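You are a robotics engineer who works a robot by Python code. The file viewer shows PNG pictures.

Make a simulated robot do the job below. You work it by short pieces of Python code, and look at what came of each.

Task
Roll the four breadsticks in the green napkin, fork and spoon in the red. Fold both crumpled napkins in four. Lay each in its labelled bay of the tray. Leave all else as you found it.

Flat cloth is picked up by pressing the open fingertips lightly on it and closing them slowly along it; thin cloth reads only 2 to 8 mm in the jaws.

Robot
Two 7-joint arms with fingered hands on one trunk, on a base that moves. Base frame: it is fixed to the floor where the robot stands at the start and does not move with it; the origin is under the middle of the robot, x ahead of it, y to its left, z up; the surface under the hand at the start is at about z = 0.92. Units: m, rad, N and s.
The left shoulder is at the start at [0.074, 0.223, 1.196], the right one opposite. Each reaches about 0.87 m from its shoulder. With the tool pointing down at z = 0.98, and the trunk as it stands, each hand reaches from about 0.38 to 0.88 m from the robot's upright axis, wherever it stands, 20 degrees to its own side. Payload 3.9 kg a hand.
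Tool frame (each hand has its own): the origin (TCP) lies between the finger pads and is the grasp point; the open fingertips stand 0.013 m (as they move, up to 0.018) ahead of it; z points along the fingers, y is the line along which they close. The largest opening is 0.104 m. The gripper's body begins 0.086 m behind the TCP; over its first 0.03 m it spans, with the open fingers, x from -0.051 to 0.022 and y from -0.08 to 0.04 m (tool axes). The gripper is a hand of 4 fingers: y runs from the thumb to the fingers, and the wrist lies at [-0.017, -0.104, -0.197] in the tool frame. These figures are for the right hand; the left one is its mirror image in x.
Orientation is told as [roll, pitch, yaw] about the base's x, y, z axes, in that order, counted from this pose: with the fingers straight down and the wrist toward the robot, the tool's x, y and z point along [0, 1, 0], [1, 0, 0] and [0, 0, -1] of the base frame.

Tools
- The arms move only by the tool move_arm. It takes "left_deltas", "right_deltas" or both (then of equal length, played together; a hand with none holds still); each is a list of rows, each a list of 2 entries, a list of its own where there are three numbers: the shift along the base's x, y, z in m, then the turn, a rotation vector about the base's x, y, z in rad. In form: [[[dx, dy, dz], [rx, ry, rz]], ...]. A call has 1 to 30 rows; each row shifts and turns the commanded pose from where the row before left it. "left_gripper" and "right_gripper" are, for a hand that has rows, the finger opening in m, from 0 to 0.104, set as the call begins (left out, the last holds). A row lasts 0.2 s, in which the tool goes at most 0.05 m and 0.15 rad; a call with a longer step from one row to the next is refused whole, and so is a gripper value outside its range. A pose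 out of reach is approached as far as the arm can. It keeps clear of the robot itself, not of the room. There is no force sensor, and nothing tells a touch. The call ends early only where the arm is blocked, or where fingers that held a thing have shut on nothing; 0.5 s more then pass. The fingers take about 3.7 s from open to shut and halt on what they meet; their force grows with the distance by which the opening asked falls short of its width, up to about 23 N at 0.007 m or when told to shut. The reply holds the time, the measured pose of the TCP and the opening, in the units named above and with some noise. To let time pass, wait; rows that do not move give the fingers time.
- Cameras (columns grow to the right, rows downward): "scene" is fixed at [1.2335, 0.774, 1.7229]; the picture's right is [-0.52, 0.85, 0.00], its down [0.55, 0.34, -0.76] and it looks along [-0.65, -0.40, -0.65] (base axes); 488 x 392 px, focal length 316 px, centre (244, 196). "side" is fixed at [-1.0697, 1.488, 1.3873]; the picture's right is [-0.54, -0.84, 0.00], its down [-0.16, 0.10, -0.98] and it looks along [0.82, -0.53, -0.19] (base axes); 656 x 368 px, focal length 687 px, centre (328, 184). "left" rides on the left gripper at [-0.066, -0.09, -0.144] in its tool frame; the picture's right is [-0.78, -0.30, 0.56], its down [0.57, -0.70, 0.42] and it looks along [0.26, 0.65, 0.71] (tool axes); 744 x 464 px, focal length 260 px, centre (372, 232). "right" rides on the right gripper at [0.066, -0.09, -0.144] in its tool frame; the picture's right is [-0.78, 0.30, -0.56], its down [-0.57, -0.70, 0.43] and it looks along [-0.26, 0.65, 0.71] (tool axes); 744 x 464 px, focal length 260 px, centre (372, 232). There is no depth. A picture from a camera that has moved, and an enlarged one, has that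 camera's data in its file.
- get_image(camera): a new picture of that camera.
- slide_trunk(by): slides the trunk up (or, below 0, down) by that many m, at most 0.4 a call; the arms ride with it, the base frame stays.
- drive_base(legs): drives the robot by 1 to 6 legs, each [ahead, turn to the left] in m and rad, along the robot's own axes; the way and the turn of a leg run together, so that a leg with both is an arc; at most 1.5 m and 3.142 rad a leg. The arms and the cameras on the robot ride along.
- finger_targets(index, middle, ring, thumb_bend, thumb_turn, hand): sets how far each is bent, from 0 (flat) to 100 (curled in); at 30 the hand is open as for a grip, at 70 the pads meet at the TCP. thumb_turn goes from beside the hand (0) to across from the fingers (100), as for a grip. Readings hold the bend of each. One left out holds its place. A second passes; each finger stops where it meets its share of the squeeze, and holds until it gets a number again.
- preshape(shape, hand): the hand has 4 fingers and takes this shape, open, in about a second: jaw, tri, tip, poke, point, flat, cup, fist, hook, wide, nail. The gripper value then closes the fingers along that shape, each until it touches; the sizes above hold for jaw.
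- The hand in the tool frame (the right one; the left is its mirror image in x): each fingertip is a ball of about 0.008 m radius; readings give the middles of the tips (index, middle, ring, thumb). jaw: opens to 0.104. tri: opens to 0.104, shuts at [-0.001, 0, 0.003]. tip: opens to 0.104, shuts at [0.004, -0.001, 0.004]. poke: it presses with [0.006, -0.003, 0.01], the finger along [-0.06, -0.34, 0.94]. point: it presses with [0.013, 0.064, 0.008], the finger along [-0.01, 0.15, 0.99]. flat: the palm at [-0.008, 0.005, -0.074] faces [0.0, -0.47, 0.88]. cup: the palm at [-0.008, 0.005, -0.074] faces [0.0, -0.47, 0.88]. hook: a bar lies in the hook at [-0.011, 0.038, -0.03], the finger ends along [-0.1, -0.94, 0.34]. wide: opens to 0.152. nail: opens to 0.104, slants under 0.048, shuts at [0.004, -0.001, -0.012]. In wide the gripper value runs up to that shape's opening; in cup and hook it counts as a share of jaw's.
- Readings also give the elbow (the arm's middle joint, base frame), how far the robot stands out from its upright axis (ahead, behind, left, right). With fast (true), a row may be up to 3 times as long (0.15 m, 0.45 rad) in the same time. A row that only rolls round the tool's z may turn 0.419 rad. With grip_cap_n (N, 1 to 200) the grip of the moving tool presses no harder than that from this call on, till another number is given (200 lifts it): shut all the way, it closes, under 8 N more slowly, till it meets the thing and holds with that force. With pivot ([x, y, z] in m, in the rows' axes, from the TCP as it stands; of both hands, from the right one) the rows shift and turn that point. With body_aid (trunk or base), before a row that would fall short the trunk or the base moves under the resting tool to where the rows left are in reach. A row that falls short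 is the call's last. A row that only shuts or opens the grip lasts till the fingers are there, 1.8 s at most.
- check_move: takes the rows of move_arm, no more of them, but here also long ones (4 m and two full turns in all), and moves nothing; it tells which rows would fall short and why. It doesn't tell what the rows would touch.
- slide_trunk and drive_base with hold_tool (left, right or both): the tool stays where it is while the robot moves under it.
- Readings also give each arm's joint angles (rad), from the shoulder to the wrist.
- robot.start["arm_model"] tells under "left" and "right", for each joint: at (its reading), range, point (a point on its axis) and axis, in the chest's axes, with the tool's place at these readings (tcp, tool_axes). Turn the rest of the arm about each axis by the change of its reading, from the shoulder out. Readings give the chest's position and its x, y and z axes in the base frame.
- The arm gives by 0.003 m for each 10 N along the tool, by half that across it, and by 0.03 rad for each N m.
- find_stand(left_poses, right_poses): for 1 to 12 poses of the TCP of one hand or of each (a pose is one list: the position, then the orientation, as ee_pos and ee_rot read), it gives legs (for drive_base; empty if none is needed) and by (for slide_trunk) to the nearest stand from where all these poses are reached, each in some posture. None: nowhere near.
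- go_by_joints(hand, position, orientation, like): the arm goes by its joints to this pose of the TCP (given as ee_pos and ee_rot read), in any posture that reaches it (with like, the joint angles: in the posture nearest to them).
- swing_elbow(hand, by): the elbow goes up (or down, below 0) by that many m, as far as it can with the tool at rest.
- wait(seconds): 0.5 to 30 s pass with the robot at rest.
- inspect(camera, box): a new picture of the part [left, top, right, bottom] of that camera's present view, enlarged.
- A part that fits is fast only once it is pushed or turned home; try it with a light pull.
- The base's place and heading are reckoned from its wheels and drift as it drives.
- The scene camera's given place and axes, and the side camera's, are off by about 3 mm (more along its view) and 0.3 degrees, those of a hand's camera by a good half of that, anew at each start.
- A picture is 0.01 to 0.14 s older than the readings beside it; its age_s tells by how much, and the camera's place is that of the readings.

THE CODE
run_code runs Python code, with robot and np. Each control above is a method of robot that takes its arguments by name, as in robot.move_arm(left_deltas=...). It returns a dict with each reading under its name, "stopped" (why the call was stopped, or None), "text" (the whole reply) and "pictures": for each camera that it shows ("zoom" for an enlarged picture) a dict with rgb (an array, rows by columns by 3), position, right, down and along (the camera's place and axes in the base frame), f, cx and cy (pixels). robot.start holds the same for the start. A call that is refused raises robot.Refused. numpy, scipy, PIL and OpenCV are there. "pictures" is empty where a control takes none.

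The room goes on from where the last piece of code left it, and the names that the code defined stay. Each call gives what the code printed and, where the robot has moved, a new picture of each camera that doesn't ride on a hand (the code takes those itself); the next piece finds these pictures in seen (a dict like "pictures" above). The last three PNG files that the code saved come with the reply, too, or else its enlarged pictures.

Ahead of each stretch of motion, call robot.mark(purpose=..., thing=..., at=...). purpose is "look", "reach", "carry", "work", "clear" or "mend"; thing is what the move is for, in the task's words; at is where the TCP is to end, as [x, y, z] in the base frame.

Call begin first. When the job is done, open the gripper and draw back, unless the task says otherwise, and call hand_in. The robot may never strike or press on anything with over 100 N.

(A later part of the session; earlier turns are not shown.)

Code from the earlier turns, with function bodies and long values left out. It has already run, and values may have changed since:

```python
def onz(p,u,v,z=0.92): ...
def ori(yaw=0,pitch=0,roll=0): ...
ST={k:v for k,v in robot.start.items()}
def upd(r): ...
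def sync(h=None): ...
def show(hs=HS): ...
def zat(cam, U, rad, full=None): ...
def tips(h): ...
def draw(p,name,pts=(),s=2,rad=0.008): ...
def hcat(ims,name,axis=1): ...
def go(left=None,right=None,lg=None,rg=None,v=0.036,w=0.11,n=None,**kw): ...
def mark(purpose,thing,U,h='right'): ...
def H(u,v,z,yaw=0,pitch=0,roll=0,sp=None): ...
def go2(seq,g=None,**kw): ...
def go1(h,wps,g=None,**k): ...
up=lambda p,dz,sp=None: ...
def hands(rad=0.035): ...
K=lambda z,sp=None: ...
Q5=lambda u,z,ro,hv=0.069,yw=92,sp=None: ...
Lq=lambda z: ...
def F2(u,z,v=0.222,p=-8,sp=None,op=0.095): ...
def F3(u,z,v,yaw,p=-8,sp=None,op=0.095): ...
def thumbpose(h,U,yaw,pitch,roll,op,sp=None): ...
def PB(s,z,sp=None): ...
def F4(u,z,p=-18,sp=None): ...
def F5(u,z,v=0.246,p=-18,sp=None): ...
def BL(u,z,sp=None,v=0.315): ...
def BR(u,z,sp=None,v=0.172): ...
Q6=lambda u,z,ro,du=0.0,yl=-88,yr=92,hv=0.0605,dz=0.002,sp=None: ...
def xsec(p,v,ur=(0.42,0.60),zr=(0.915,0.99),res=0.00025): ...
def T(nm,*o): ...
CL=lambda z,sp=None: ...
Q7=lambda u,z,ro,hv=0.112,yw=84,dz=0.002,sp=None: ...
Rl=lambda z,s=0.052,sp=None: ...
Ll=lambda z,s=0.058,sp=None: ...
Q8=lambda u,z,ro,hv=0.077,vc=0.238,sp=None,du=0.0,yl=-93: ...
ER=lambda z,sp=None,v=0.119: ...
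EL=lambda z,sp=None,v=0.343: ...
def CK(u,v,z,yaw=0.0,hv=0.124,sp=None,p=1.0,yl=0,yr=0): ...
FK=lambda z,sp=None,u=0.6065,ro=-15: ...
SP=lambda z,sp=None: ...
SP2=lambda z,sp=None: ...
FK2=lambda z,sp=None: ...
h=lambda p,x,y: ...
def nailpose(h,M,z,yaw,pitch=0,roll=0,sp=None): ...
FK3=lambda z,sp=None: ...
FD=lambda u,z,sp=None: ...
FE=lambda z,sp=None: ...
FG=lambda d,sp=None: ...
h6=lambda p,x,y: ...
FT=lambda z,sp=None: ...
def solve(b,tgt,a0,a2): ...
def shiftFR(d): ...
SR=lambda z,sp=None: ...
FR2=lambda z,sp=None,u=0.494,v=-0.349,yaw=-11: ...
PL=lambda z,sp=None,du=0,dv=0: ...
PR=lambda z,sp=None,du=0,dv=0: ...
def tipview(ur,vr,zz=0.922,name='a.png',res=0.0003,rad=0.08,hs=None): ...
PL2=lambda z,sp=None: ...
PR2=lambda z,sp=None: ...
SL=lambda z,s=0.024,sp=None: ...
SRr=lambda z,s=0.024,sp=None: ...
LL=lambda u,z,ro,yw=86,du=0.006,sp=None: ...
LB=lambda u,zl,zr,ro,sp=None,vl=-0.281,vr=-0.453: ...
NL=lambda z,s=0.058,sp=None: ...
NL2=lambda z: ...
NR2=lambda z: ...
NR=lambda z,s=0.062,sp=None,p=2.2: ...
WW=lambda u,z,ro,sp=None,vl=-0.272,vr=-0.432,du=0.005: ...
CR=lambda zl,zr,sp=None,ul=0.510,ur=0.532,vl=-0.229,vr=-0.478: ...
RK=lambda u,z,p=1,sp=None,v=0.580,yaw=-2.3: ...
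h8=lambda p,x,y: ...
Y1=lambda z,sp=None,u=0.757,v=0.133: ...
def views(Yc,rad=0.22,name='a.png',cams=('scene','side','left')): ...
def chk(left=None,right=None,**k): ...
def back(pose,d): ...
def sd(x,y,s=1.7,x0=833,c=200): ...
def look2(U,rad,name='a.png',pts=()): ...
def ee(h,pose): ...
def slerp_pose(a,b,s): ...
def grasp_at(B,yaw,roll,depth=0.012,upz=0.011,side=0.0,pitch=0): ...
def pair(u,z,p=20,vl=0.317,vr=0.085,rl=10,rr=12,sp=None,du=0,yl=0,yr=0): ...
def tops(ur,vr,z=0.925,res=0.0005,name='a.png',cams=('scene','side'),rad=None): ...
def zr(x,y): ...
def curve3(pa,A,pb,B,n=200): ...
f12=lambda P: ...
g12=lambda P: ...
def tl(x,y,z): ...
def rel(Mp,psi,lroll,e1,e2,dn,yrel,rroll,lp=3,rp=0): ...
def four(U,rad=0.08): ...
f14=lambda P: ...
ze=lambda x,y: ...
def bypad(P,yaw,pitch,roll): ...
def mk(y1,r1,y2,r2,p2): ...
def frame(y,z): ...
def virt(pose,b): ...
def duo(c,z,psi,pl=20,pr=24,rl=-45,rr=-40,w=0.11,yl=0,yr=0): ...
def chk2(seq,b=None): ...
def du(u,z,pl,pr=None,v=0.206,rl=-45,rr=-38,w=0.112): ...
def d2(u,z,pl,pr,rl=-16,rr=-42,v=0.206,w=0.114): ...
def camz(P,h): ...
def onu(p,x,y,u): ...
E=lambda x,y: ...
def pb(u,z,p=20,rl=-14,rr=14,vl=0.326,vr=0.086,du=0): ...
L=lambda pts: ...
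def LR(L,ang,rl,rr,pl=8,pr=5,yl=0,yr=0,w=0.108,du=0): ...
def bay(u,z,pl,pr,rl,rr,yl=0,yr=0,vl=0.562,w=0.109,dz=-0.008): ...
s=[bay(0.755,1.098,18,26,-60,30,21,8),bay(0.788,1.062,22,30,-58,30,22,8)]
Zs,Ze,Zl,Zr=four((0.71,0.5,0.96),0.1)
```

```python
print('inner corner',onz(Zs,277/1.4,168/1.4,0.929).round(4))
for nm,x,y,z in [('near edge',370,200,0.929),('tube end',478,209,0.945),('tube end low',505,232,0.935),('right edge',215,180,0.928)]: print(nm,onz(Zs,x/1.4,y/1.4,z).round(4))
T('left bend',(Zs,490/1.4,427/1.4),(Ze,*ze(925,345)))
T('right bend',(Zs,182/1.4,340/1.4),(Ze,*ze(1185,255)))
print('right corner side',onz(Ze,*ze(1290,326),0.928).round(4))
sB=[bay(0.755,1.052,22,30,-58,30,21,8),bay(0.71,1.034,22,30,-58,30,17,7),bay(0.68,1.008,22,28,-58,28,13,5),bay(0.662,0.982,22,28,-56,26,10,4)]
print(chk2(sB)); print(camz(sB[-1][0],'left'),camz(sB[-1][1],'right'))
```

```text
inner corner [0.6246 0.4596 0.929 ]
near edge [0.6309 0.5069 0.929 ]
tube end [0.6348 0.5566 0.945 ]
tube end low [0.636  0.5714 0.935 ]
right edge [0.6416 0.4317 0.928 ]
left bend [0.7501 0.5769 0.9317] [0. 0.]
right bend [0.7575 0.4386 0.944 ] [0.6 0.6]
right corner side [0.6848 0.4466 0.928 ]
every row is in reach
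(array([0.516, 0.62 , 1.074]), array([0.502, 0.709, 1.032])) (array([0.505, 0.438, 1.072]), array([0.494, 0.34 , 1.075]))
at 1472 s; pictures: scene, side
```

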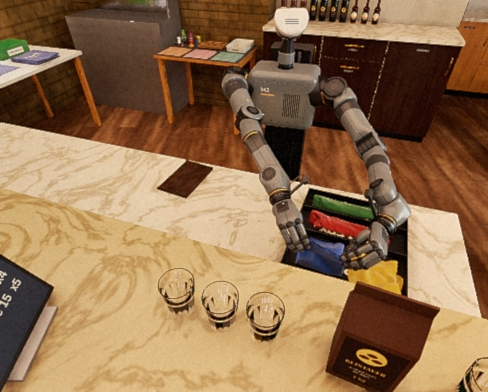

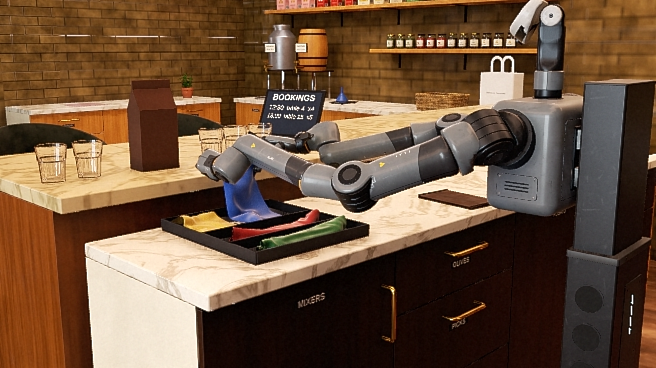

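```python
r=robot.swing_elbow(hand='left',by=0.1); upd(r); sync(); show()
sB=[bay(0.777,1.04,23,31,-56,30,22,8,dz=-0.006),bay(0.738,1.02,23,31,-55,29,19,7,dz=-0.005),bay(0.703,0.998,23,29,-53,27,15,5,dz=-0.004,vl=0.563),bay(0.678,0.98,23,28,-50,25,10,4,dz=-0.003,vl=0.564)]
t=chk2(sB); print(t)
mark('work','blue napkin',(0.662,0.564,0.975),'left')
if t.startswith('every'):
    go2(sB,v=0.02)
    Zs,Ze,Zl,Zr=four((0.70,0.5,0.95),0.1)
```

```text
left t=1473.7 [0.7889 0.5618 1.0612] [ 21.8  22.  -58.1] err [0. 0. 0.] w 0.0 bend [70.0, 71.0, 72.0, 70.0, 100.0] q [ 1.18  1.02 -1.06  0.83  2.73 -0.41 -0.35] elb [0.27 0.63 1.18]
right t=1473.7 [0.7837 0.4524 1.0544] [ 8.  29.6 29.8] err [0. 0. 0.] w 0.0 bend [70.0, 70.0, 71.0, 70.0, 100.0] q [ 1.56 -0.12 -1.69  0.27  0.92 -0.15  1.5 ] elb [0.32 0.15 1.17]
every row is in reach
left t=1476.4 [0.6777 0.5631 0.9802] [ 10.   23.1 -49.9] err [-0.3 -0.9  0.2] w 0.0 bend [70.0, 71.0, 72.0, 70.0, 100.0] q [ 0.65  1.19 -0.63  1.33  2.42 -0.42 -0.34] elb [0.18 0.69 1.13]
right t=1476.4 [0.6745 0.4556 0.9769] [ 3.9 28.4 25.2] err [ 0.5  0.6 -0.1] w 0.0 bend [70.0, 70.0, 71.0, 70.0, 100.0] q [ 1.18  0.15 -1.28  1.1  -0.04 -0.76  1.84] elb [0.34 0.05 1.09]
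at 1476 s; pictures: scene, side, b.png, a.png
```

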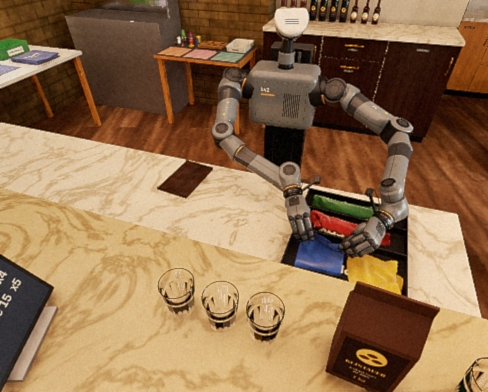

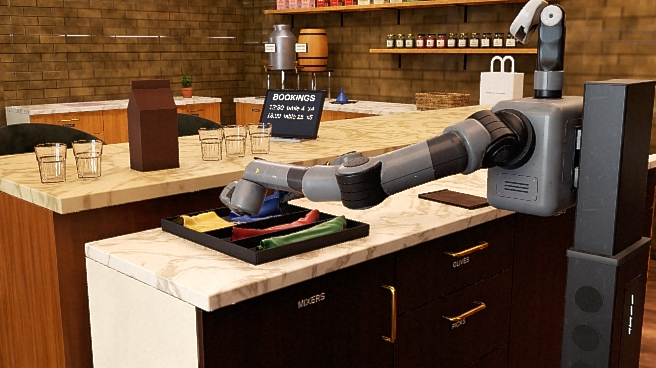

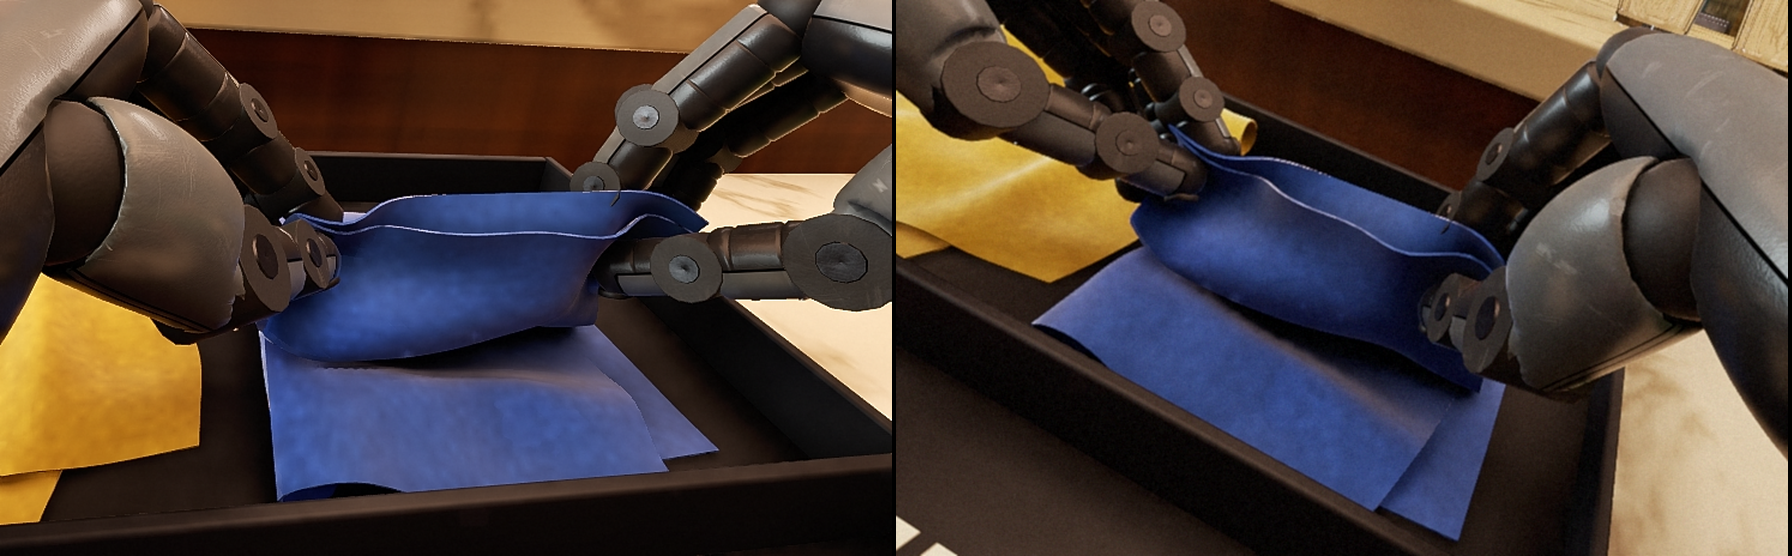

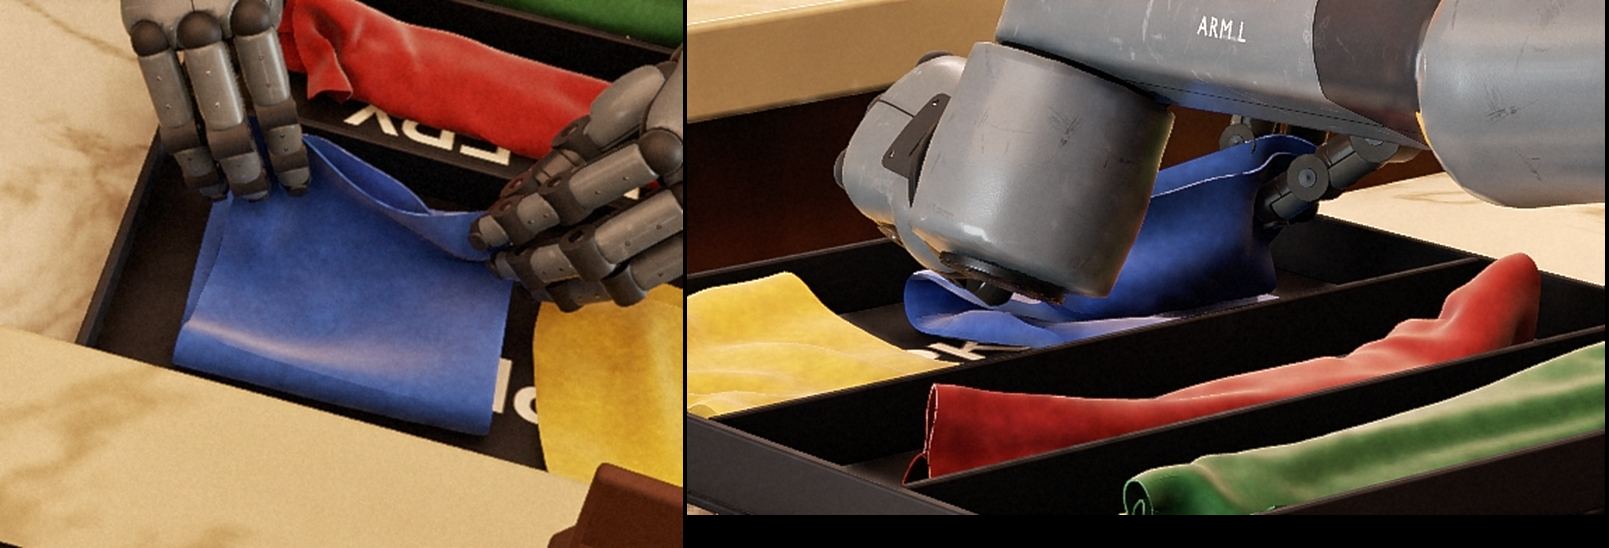

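```python
T('L2 corner',(Zr,*zr(1378,512)),(Zl,667/1.2,470/1.2)); T('L1 corner',(Zr,*zr(1455,540)),(Zl,718/1.2,452/1.2)); T('fold corner',(Zr,*zr(1033,323)),(Zl,277/1.2,499/1.2))
print('fold R',onz(Zs,174/1.4,360/1.4,0.938).round(4)); T('fold L',(Zs,489/1.4,425/1.4),(Ze,*ze(905,305)))
T('top corner far',(Zl,707/1.2,224/1.2),(Ze,*ze(1322,150)))
T('belly left',(Zl,262/1.2,330/1.2),(Zr,*zr(1140,240)))
print(tips('left').round(3)); print(tips('right').round(3))
```

```text
L2 corner [0.6367 0.4546 0.928 ] [1.9 1.9]
L1 corner [0.6399 0.4328 0.9278] [1.3 1.3]
fold corner [0.641  0.5712 0.9308] [2.7 2.7]
fold R [0.7635 0.4365 0.938 ]
fold L [0.7535 0.5747 0.9362] [2.1 2.1]
top corner far [0.668  0.4353 0.9896] [1. 1.]
belly left [0.6832 0.5694 0.9445] [0.9 0.9]
[[0.683 0.555 0.983]
 [0.684 0.567 0.97 ]
 [0.682 0.583 0.96 ]
 [0.672 0.559 0.975]]
[[0.68  0.464 0.98 ]
 [0.685 0.448 0.973]
 [0.683 0.431 0.966]
 [0.67  0.455 0.972]]
at 1476 s; pictures: none, as the robot has not moved
```

```python
go2([bay(0.666,0.974,24,28,-47,23,8,3,dz=-0.003,vl=0.564)],v=0.012)
mark('clear','blue napkin',(0.62,0.60,1.06),'left')
go2([bay(0.666,0.977,24,28,-47,23,8,3,dz=-0.003,vl=0.564)],g=0.024,n=4)
s=[bay(0.655,0.99,24,28,-46,23,8,3,dz=-0.003,vl=0.567,w=0.115),bay(0.64,1.02,22,26,-42,22,6,3,dz=0,vl=0.58,w=0.14),(H(0.64,0.62,1.07,0,18,-20),H(0.60,0.36,1.08,10,22,15))]
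print(chk2(s))
go2(s,v=0.026)
Zs,Ze,Zl,Zr=four((0.70,0.55,0.94),0.12)
```

```text
left t=1477.3 [0.6652 0.5628 0.9745] [  8.1  24.  -47.3] err [-0.8 -1.2  0.5] w 0.0 bend [70.0, 71.0, 72.0, 70.0, 100.0] q [ 0.61  1.23 -0.62  1.39  2.41 -0.4  -0.36] elb [0.17 0.7  1.13]
right t=1477.3 [0.6619 0.4556 0.9713] [ 3.2 28.6 23.2] err [-0.1  0.6  0.3] w 0.0 bend [70.0, 70.0, 71.0, 70.0, 100.0] q [ 1.16  0.14 -1.29  1.14 -0.06 -0.85  1.84] elb [0.34 0.05 1.09]
left t=1479.1 [0.665  0.5625 0.9772] [  8.   23.9 -46.8] err [-1.  -1.5  0.2] w 0.0249 bend [61.0, 61.0, 61.0, 60.0, 100.0] q [ 0.62  1.24 -0.64  1.4   2.4  -0.39 -0.34] elb [0.16 0.7  1.14]
right t=1479.1 [0.6618 0.4557 0.9736] [ 3.2 28.6 23.2] err [-0.2  0.7 -0.4] w 0.0255 bend [61.0, 61.0, 61.0, 60.0, 100.0] q [ 1.17  0.15 -1.29  1.15 -0.05 -0.85  1.83] elb [0.34 0.05 1.09]
every row is in reach
left t=1480.9 [0.6388 0.6188 1.0706] [ -0.   17.9 -19.8] err [-1.2 -1.2  0.6] w 0.0249 bend [61.0, 61.0, 61.0, 60.0, 100.0] q [ 1.05  1.6  -1.08  1.66  1.84 -0.47  0.26] elb [0.14 0.71 1.25]
right t=1480.9 [0.5999 0.3597 1.0802] [10.  22.5 15.2] err [-0.1 -0.3  0.2] w 0.0255 bend [61.0, 61.0, 61.0, 60.0, 100.0] q [ 1.21  0.54 -1.13  1.81  0.35 -1.2   1.49] elb [ 0.35 -0.06  1.13]
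at 1481 s; pictures: scene, side, b.png, a.png
```

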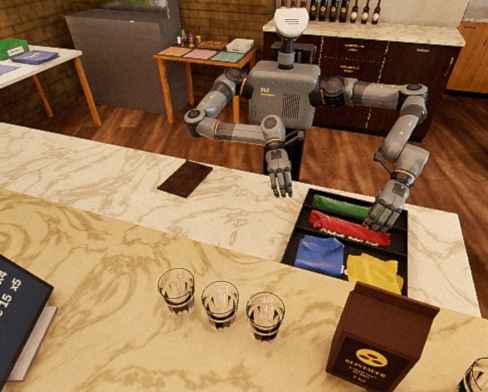

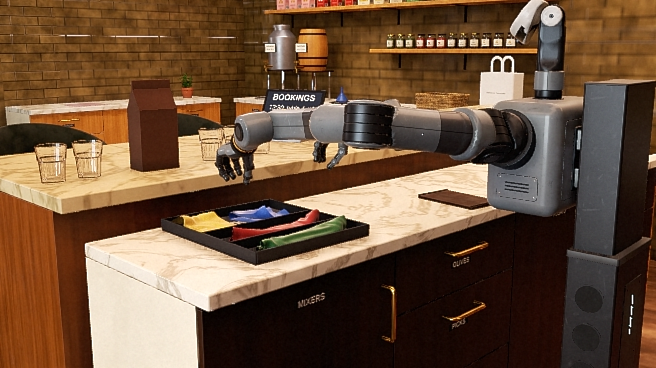

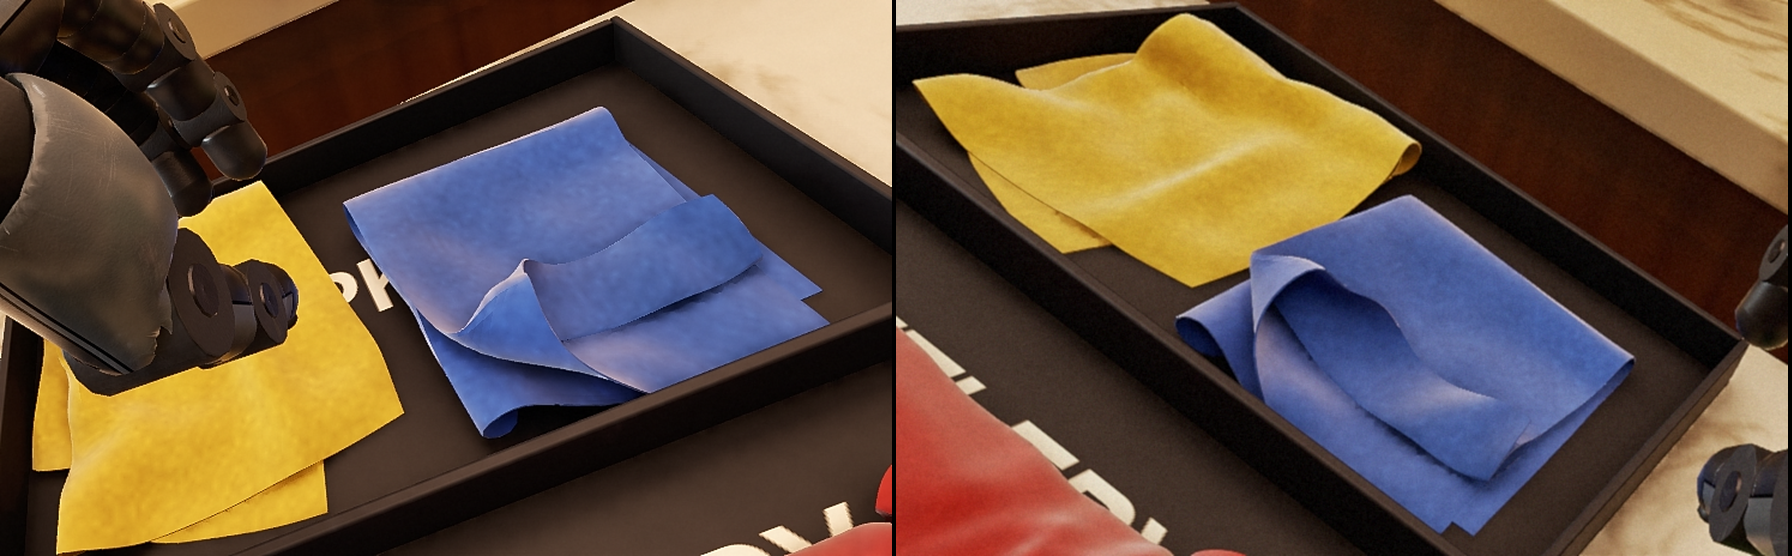

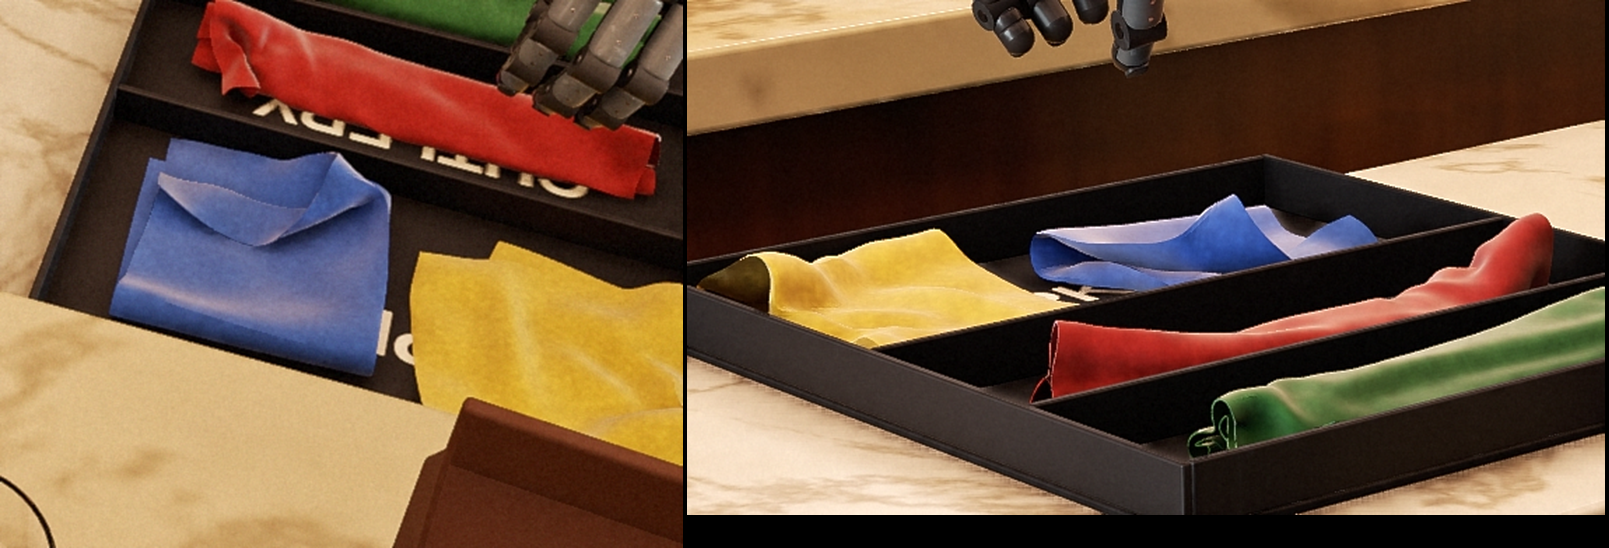

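```python
U=np.array([0.67,0.5,0.945])
Zl=zat('left',U,0.065); Zr=zat('right',U,0.065); Zs=zat('scene',U,0.075); Ze=zat('side',U,0.05)
hcat([draw(Zl,None,[],1.2),draw(Zr,None,[],1.2)],'b.png'); hcat([draw(Zs,None,[],1.4),draw(Ze,None,[],1.4)],'a.png')
```

```text
at 1481 s; pictures: b.png, a.png
```

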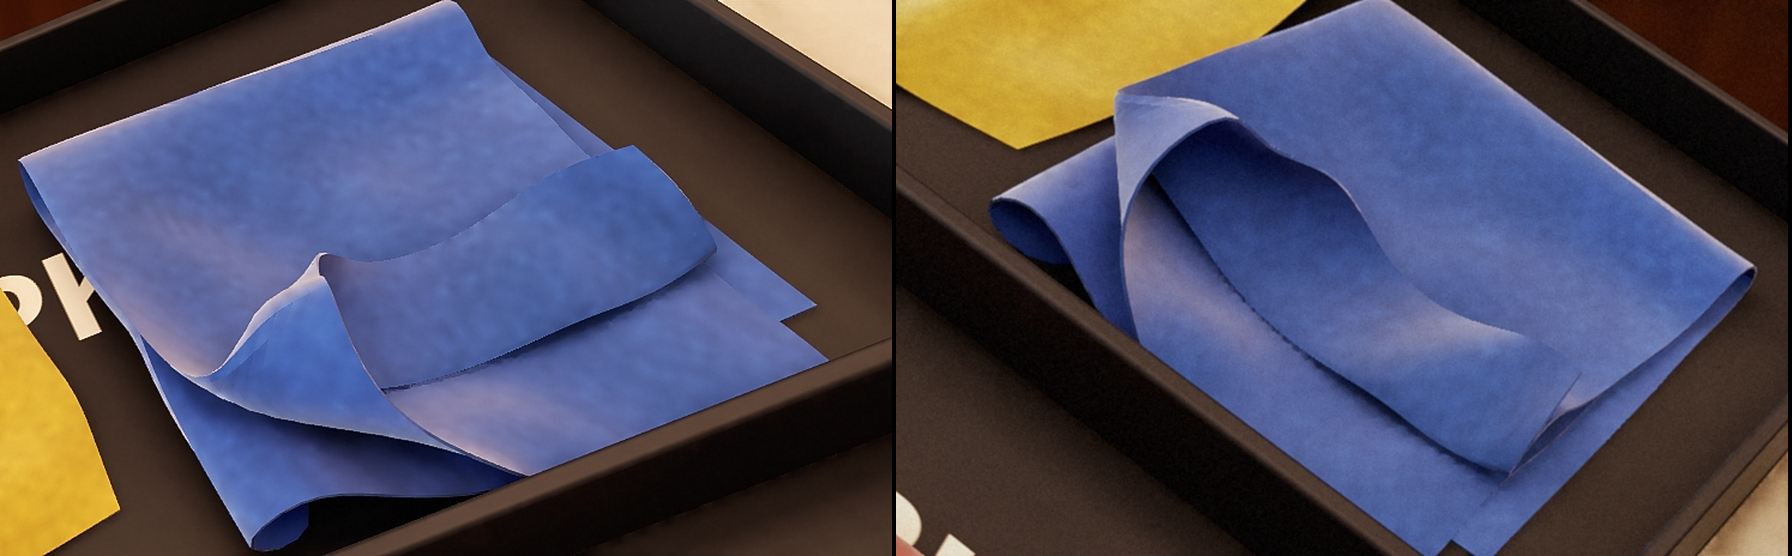

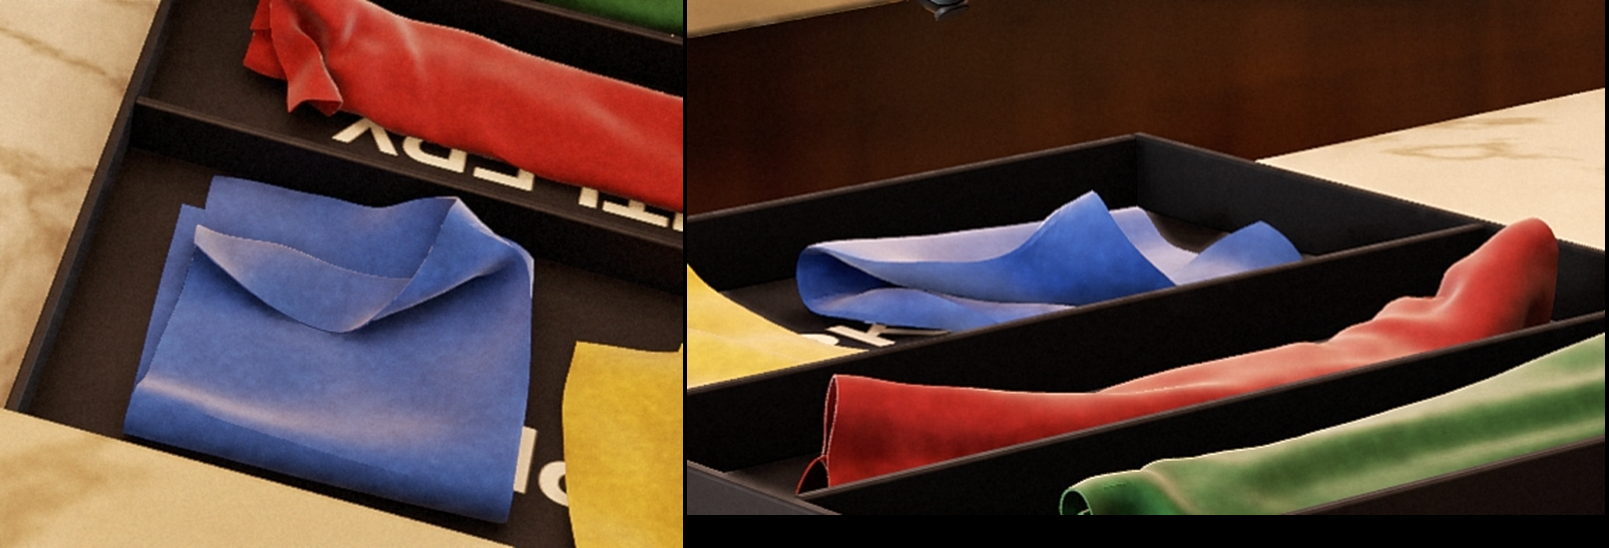

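```python
T('hem corner',(Zl,632/1.2,146/1.2),(Zr,*zr(1580,372)),(Zs,197/1.4,225/1.4),(Ze,*ze(1262,221)))
T('apex',(Zl,322/1.2,255/1.2),(Zr,*zr(1235,118)),(Zs,456/1.4,198/1.4),(Ze,*ze(1093,191)))
L=lambda pts:[(x/1.2,y/1.2) for x,y in pts]
edgeL=L([(632,146),(560,172),(500,208),(440,243),(390,260),(345,260),(322,255)])
print('free edge',curve3(Zr,[zr(1520,335),zr(1450,310),zr(1395,265),zr(1350,195),zr(1300,163)],Zl,edgeL).round(4))
print('free edge s',curve3(Zs,[(230/1.4,280/1.4),(280/1.4,315/1.4),(345/1.4,331/1.4),(390/1.4,300/1.4),(430/1.4,250/1.4)],Zl,edgeL).round(4))
print('hem fold',curve3(Zr,[zr(1510,476),zr(1420,440),zr(1320,360),zr(1230,290)],Zl,L([(716,252),(660,290),(560,335),(470,368),(385,390)])).round(4))
print('L3 corner',onz(Zs,214/1.4,177/1.4,0.931).round(4),'L1 corner',onz(Zs,182/1.4,205/1.4,0.928).round(4))
```

```text
hem corner [0.6764 0.4437 0.951 ] [2.9 3.7 5.2 4.7]
apex [0.6587 0.5319 0.9796] [3.7 4.3 6.4 5.7]
free edge [[0.6836 0.4598 0.9456 0.    ]
 [0.686  0.48   0.9375 0.    ]
 [0.7042 0.5081 0.9204 0.    ]
 [0.6534 0.4922 0.9857 0.    ]
 [0.649  0.5019 0.9904 0.    ]]
free edge s [[0.6854 0.46   0.9429 0.    ]
 [0.6884 0.481  0.9335 0.0001]
 [0.689  0.5056 0.9346 0.    ]
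 [0.6825 0.5192 0.9505 0.    ]
 [0.6705 0.5288 0.97   0.0005]]
hem fold [[0.6597 0.4407 0.9309 0.0009]
 [0.6545 0.4609 0.9328 0.    ]
 [0.6447 0.4834 0.9493 0.    ]
 [0.6391 0.5036 0.9595 0.    ]]
L3 corner [0.6234 0.4433 0.931 ] L1 corner [0.6398 0.4338 0.928 ]
at 1481 s; pictures: none, as the robot has not moved
```

```python
mark('work','blue napkin',(0.648,0.503,0.948),'left')
A=H(0.709,0.505,0.951,0,-5,-1.5); B1=H(0.695,0.504,0.9465,0,-5,-1.5); B2=H(0.648,0.502,0.9465,0,-5,-1.5)
w=[H(0.70,0.53,1.02,0,2,-6),up(A,0.03),A]
print(chk(left=w+[B1,B2])[:150])
go1('left',w,g=0.0,v=0.028)
Ze=zat('side',U,0.05); i1=draw(Ze,None,[],1.3)
go1('left',[B1,B2],v=0.011)
Ze=zat('side',U,0.05); hcat([i1,draw(Ze,None,[],1.3)],'a.png')
Zr=zat('right',U,0.065); Zs=zat('scene',U,0.075)
hcat([draw(Zs,None,[],1.4),draw(Zr,None,[],1.2)],'b.png')
```

```text
every row is in reach
left fingertips at the last pose, as now bent (base frame): [[0.533, 0.628, 0.946], [0.529, 0.648, 0.946], [0.525, 0.667, 0.949]
left t=1483.1 [0.7079 0.5038 0.9515] [ 0.2 -5.  -1.2] err [-1.1 -1.2  0.5] w 0.0 bend [71.0, 71.0, 71.0, 71.0, 100.0] q [ 1.29  0.97 -1.33  1.25  1.3  -0.91  0.63] elb [0.29 0.61 1.2 ]
left t=1484.7 [0.6465 0.5011 0.9466] [ 0.4 -5.  -1.2] err [-1.5 -0.9  0.1] w 0.0 bend [70.0, 71.0, 72.0, 72.0, 100.0] q [ 1.23  1.19 -1.35  1.62  1.2  -0.9   0.82] elb [0.24 0.66 1.21]
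at 1485 s; pictures: scene, side, a.png, b.png
```

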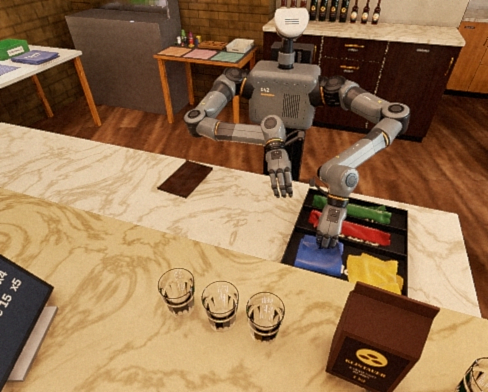

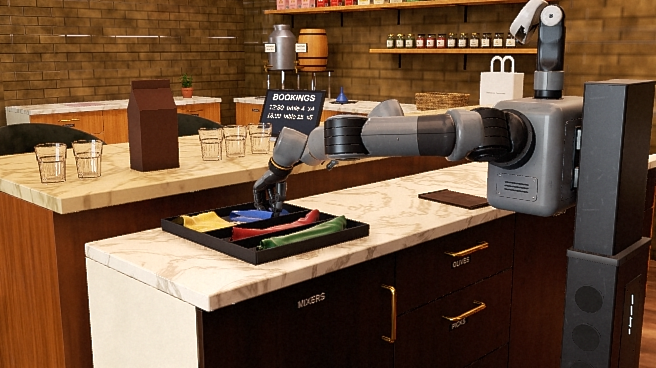

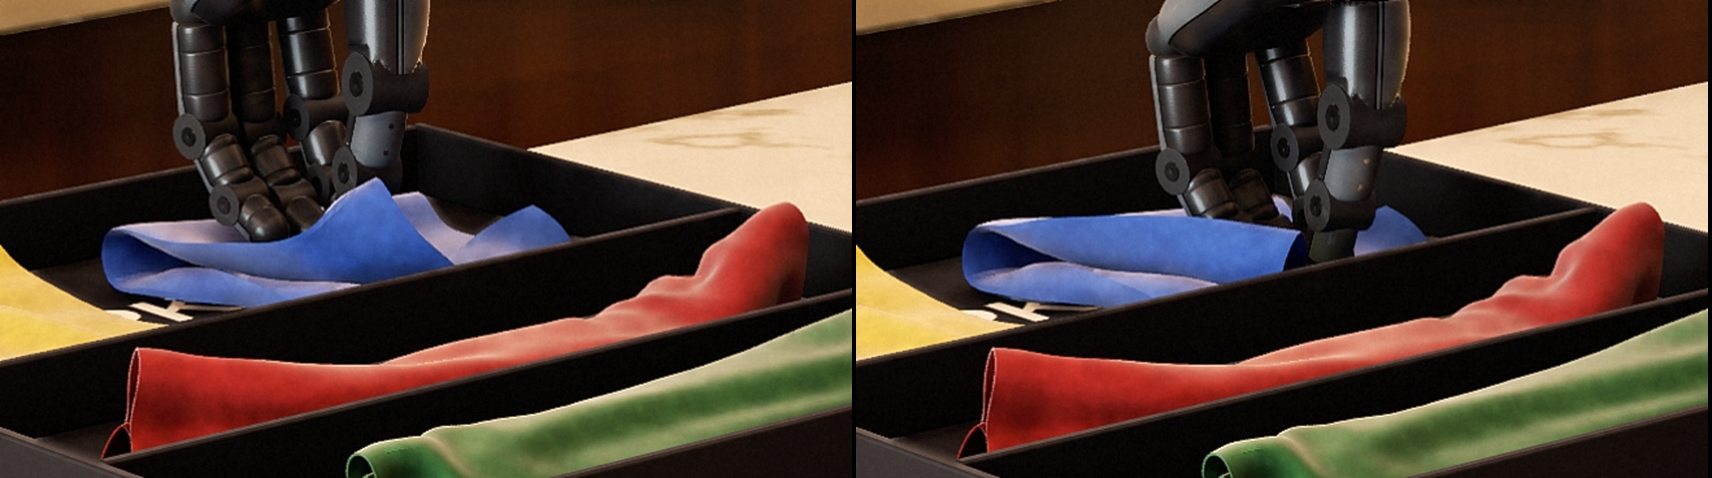

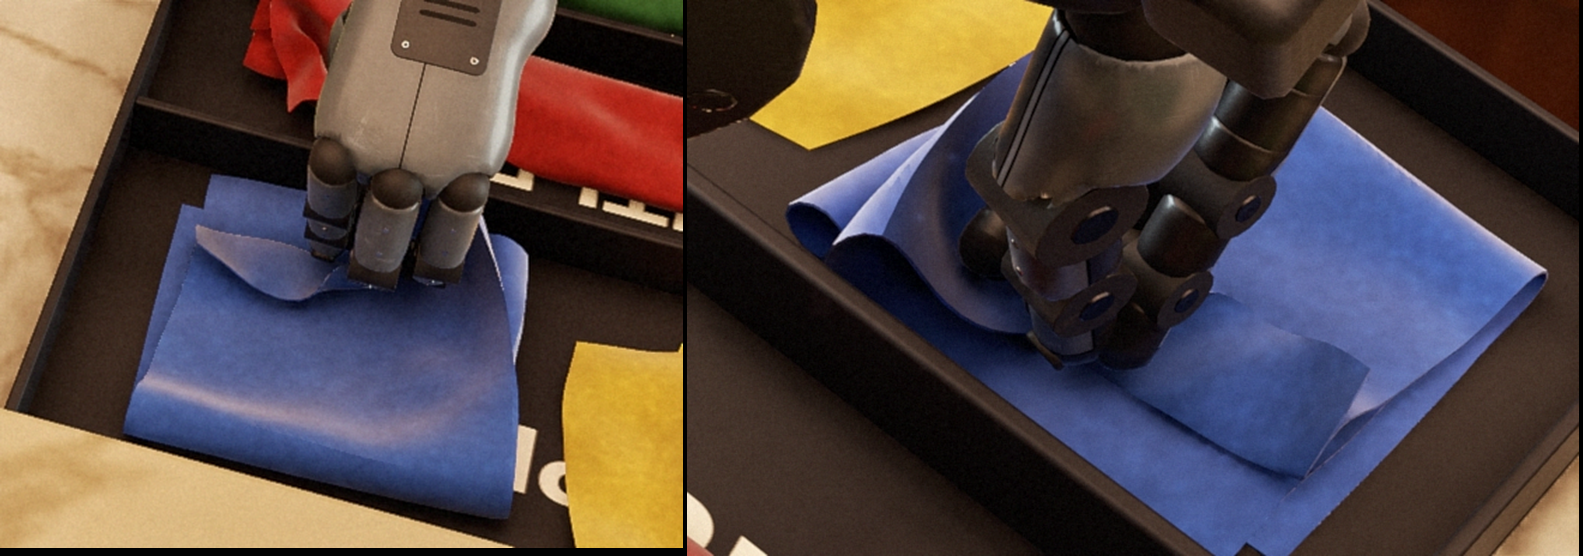

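```python
A=H(0.704,0.452,0.949,0,-3,-1.5); B1=H(0.693,0.452,0.9455,0,-3,-1.5); B2=H(0.645,0.453,0.9455,0,-3,-1.5)
w=[H(0.652,0.50,0.975,0,-4,-1.5),H(0.69,0.465,0.985,0,-3,-1.5),up(A,0.018),A]
wr=[H(0.57,0.26,1.10,15,20,15),H(0.57,0.22,1.10,20,20,15)]
print(chk(left=w+[B1,B2],right=wr)[:150])
go(left=w,right=wr,v=0.026)
Zs=zat('scene',U,0.075); i1=draw(Zs,None,[],1.3)
go1('left',[B1,B2],v=0.011)
Zs=zat('scene',U,0.075); i2=draw(Zs,None,[],1.3)
go1('left',[H(0.647,0.455,0.975,0,0,-1.5),H(0.63,0.56,1.04,0,14,-10)],v=0.028)
hcat([i1,i2],'c.png')
Zl=zat('left',U,0.075); Zr=zat('right',U,0.075); Zs=zat('scene',U,0.075); Ze=zat('side',U,0.05)
hcat([draw(Zl,None,[],1.2),draw(Zr,None,[],1.2)],'b.png'); hcat([draw(Zs,None,[],1.4),draw(Ze,None,[],1.4)],'a.png')
```

```text
every row is in reach
left fingertips at the last pose, as now bent (base frame): [[0.523, 0.578, 0.947], [0.519, 0.595, 0.947], [0.513, 0.612, 0.95],
left t=1489.2 [0.7027 0.4507 0.9492] [ 0.2 -2.9 -1.4] err [-1.3 -1.3  0.2] w 0.0 bend [70.0, 71.0, 71.0, 68.0, 100.0] q [ 1.28  0.95 -1.34  1.37  1.16 -0.92  0.82] elb [0.29 0.61 1.19]
right t=1489.2 [0.5698 0.2208 1.1006] [20.1 20.4 15.3] err [-0.2  0.8  0.6] w 0.0255 bend [61.0, 61.0, 61.0, 60.0, 100.0] q [ 0.99  1.03 -0.9   2.18  0.69 -0.98  1.2 ] elb [ 0.29 -0.2   1.15]
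left t=1490.8 [0.6442 0.452  0.9459] [ 0.4 -2.9 -1.4] err [-0.8 -1.   0.4] w 0.0 bend [70.0, 71.0, 72.0, 71.0, 100.0] q [ 1.24  1.14 -1.37  1.69  1.07 -0.92  0.99] elb [0.25 0.65 1.21]
left t=1492.5 [0.6291 0.5593 1.0403] [ 0.1 14.1 -9.9] err [-0.9 -0.7  0.3] w 0.0 bend [70.0, 71.0, 71.0, 71.0, 100.0] q [ 1.09  1.57 -1.21  1.87  1.14 -0.53  0.88] elb [0.15 0.71 1.25]
at 1492 s; pictures: scene, side, c.png, b.png, a.png
```

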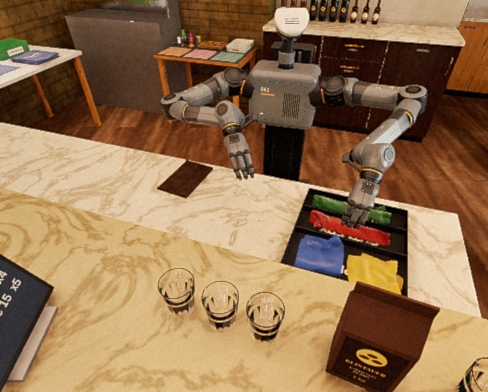

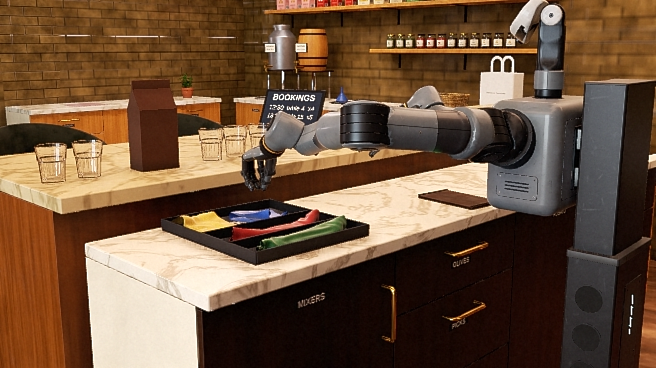

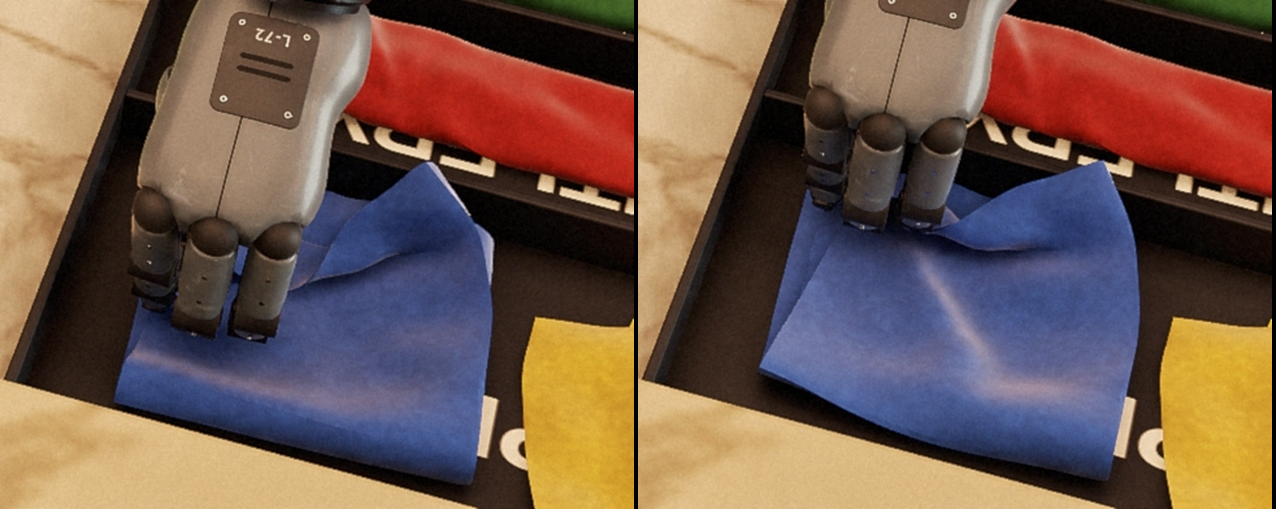

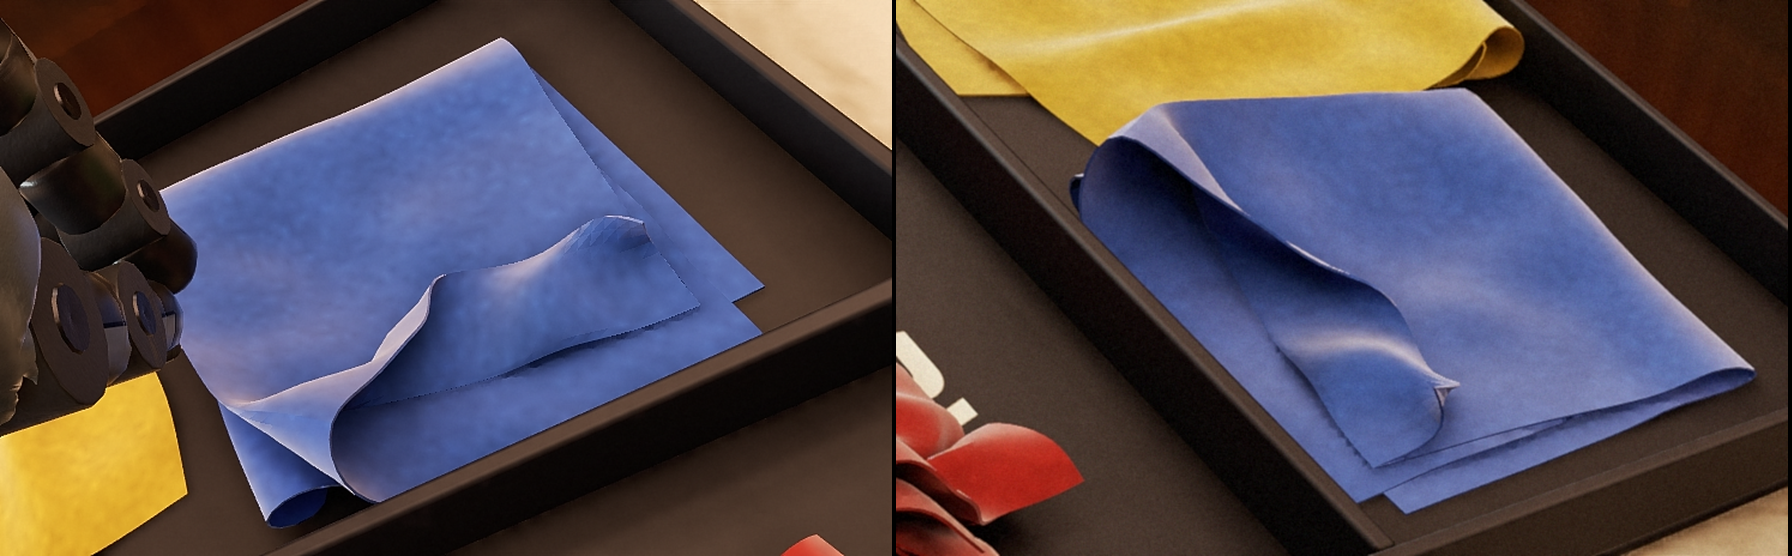

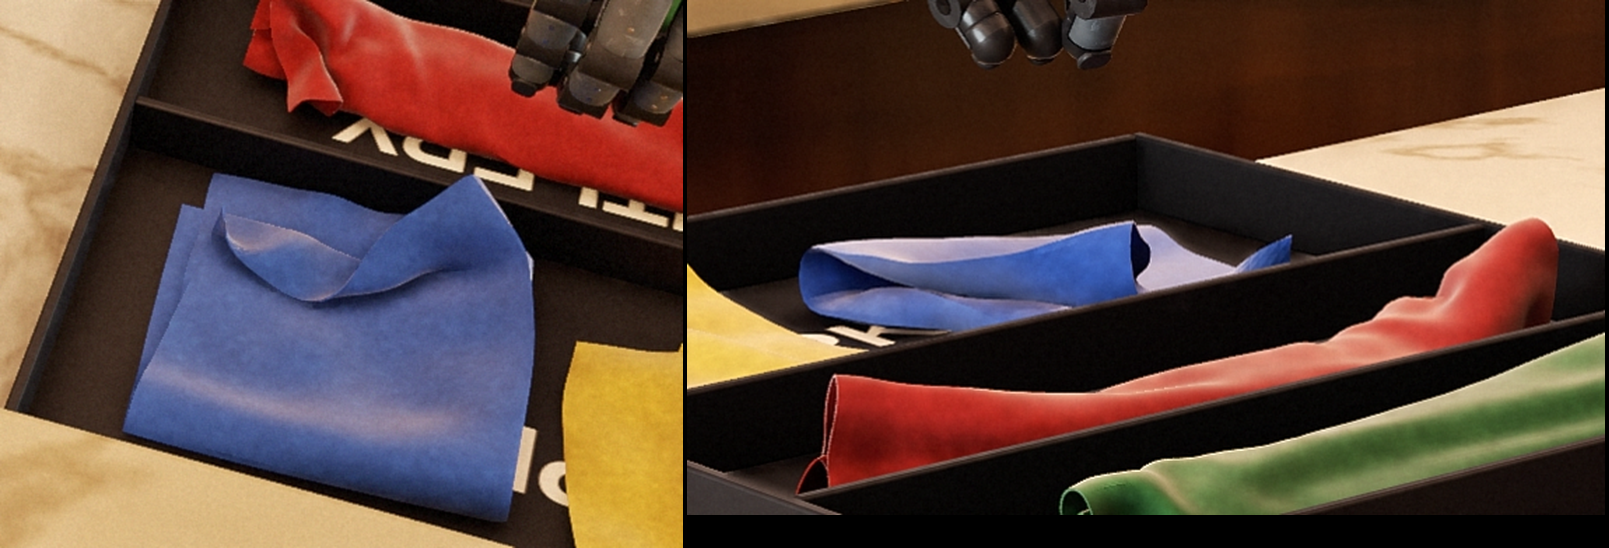

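```python
T('hem corner',(Zl,645/1.2,222/1.2),(Zr,*zr(1458,384)),(Zs,222/1.4,208/1.4))
T('apex',(Zr,*zr(1115,138)),(Zs,475/1.4,175/1.4))
T('crease right end',(Zl,700/1.2,308/1.2),(Zr,*zr(1372,466)))
edgeR=[zr(*p) for p in [(1458,384),(1425,368),(1400,320),(1372,288),(1310,260),(1245,220),(1190,180),(1150,148),(1115,138)]]
print('free edge',curve3(Zs,[(x/1.4,y/1.4) for x,y in [(225,240),(262,280),(318,300),(345,280),(360,260),(390,232),(420,210),(450,190)]],Zr,edgeR).round(4))
print('crease',curve3(Zr,[zr(1330,425),zr(1280,345),zr(1235,280)],Zl,L([(700,308),(620,333),(540,358),(460,385),(380,402)])).round(4))
```

```text
hem corner [0.6592 0.4498 0.9492] [4.2 5.5 2.6]
apex [0.632  0.539  0.9731] [2. 2.]
crease right end [0.6444 0.4503 0.9259] [1.9 1.9]
free edge [[0.6675 0.4544 0.9444 0.    ]
 [0.6742 0.4715 0.9348 0.0001]
 [0.6794 0.4934 0.937  0.0001]
 [0.672  0.5018 0.9438 0.0001]
 [0.6644 0.5055 0.9484 0.    ]
 [0.6539 0.5142 0.9564 0.    ]
 [0.6457 0.5234 0.9637 0.0001]
 [0.6387 0.5325 0.9709 0.    ]]
crease [[0.6858 0.5167 0.874  0.    ]
 [0.6789 0.534  0.8944 0.0007]
 [0.6613 0.5323 0.9237 0.0016]]
at 1492 s; pictures: none, as the robot has not moved
```

```python
r=robot.preshape(shape='poke',hand='left'); upd(r)
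off=np.array(ST['left_fingertips'][0]); print(off)
def pk(u,v,z,yaw=0,pitch=-5,roll=0):
    Rm=ori(yaw,pitch,roll); return (tuple(np.array([u,v,z])-Rm@off),Rm)
w1=[pk(0.675,0.535,0.99),pk(0.674,0.529,0.946)]
w2=[pk(0.652,0.517,0.9445),pk(0.640,0.497,0.9445),pk(0.637,0.47,0.9445),pk(0.636,0.446,0.9445)]
print(chk(left=w1+w2)[:150])
mark('work','blue napkin',w2[-1][0],'left')
go1('left',w1,v=0.026)
go1('left',w2[:2],v=0.010)
Zs=zat('scene',U,0.075); Zr=zat('right',U,0.075)
hcat([draw(Zs,None,[],1.4),draw(Zr,None,[],1.2)],'a.png')
```

```text
[-0.006  -0.0053  0.0017]
every row is in reach
left fingertips at the last pose, as now bent (base frame): [[0.512, 0.575, 0.951], [0.515, 0.593, 0.995], [0.507, 0.611, 1.0], 
left t=1495.8 [0.6787 0.5343 0.9469] [-0.2 -5.   0.1] err [-0.7 -0.7 -0.3] w 0.0 bend [71.0, 93.0, 95.0, 100.0, 99.0] q [ 1.25  1.11 -1.35  1.41  1.28 -0.89  0.65] elb [0.26 0.64 1.21]
left t=1497.2 [0.6437 0.5023 0.9456] [-0.  -5.   0.2] err [-1.7 -0.7 -0.1] w 0.0 bend [71.0, 93.0, 95.0, 100.0, 100.0] q [ 1.24  1.2  -1.37  1.63  1.17 -0.9   0.83] elb [0.24 0.66 1.21]
at 1497 s; pictures: scene, side, a.png
```

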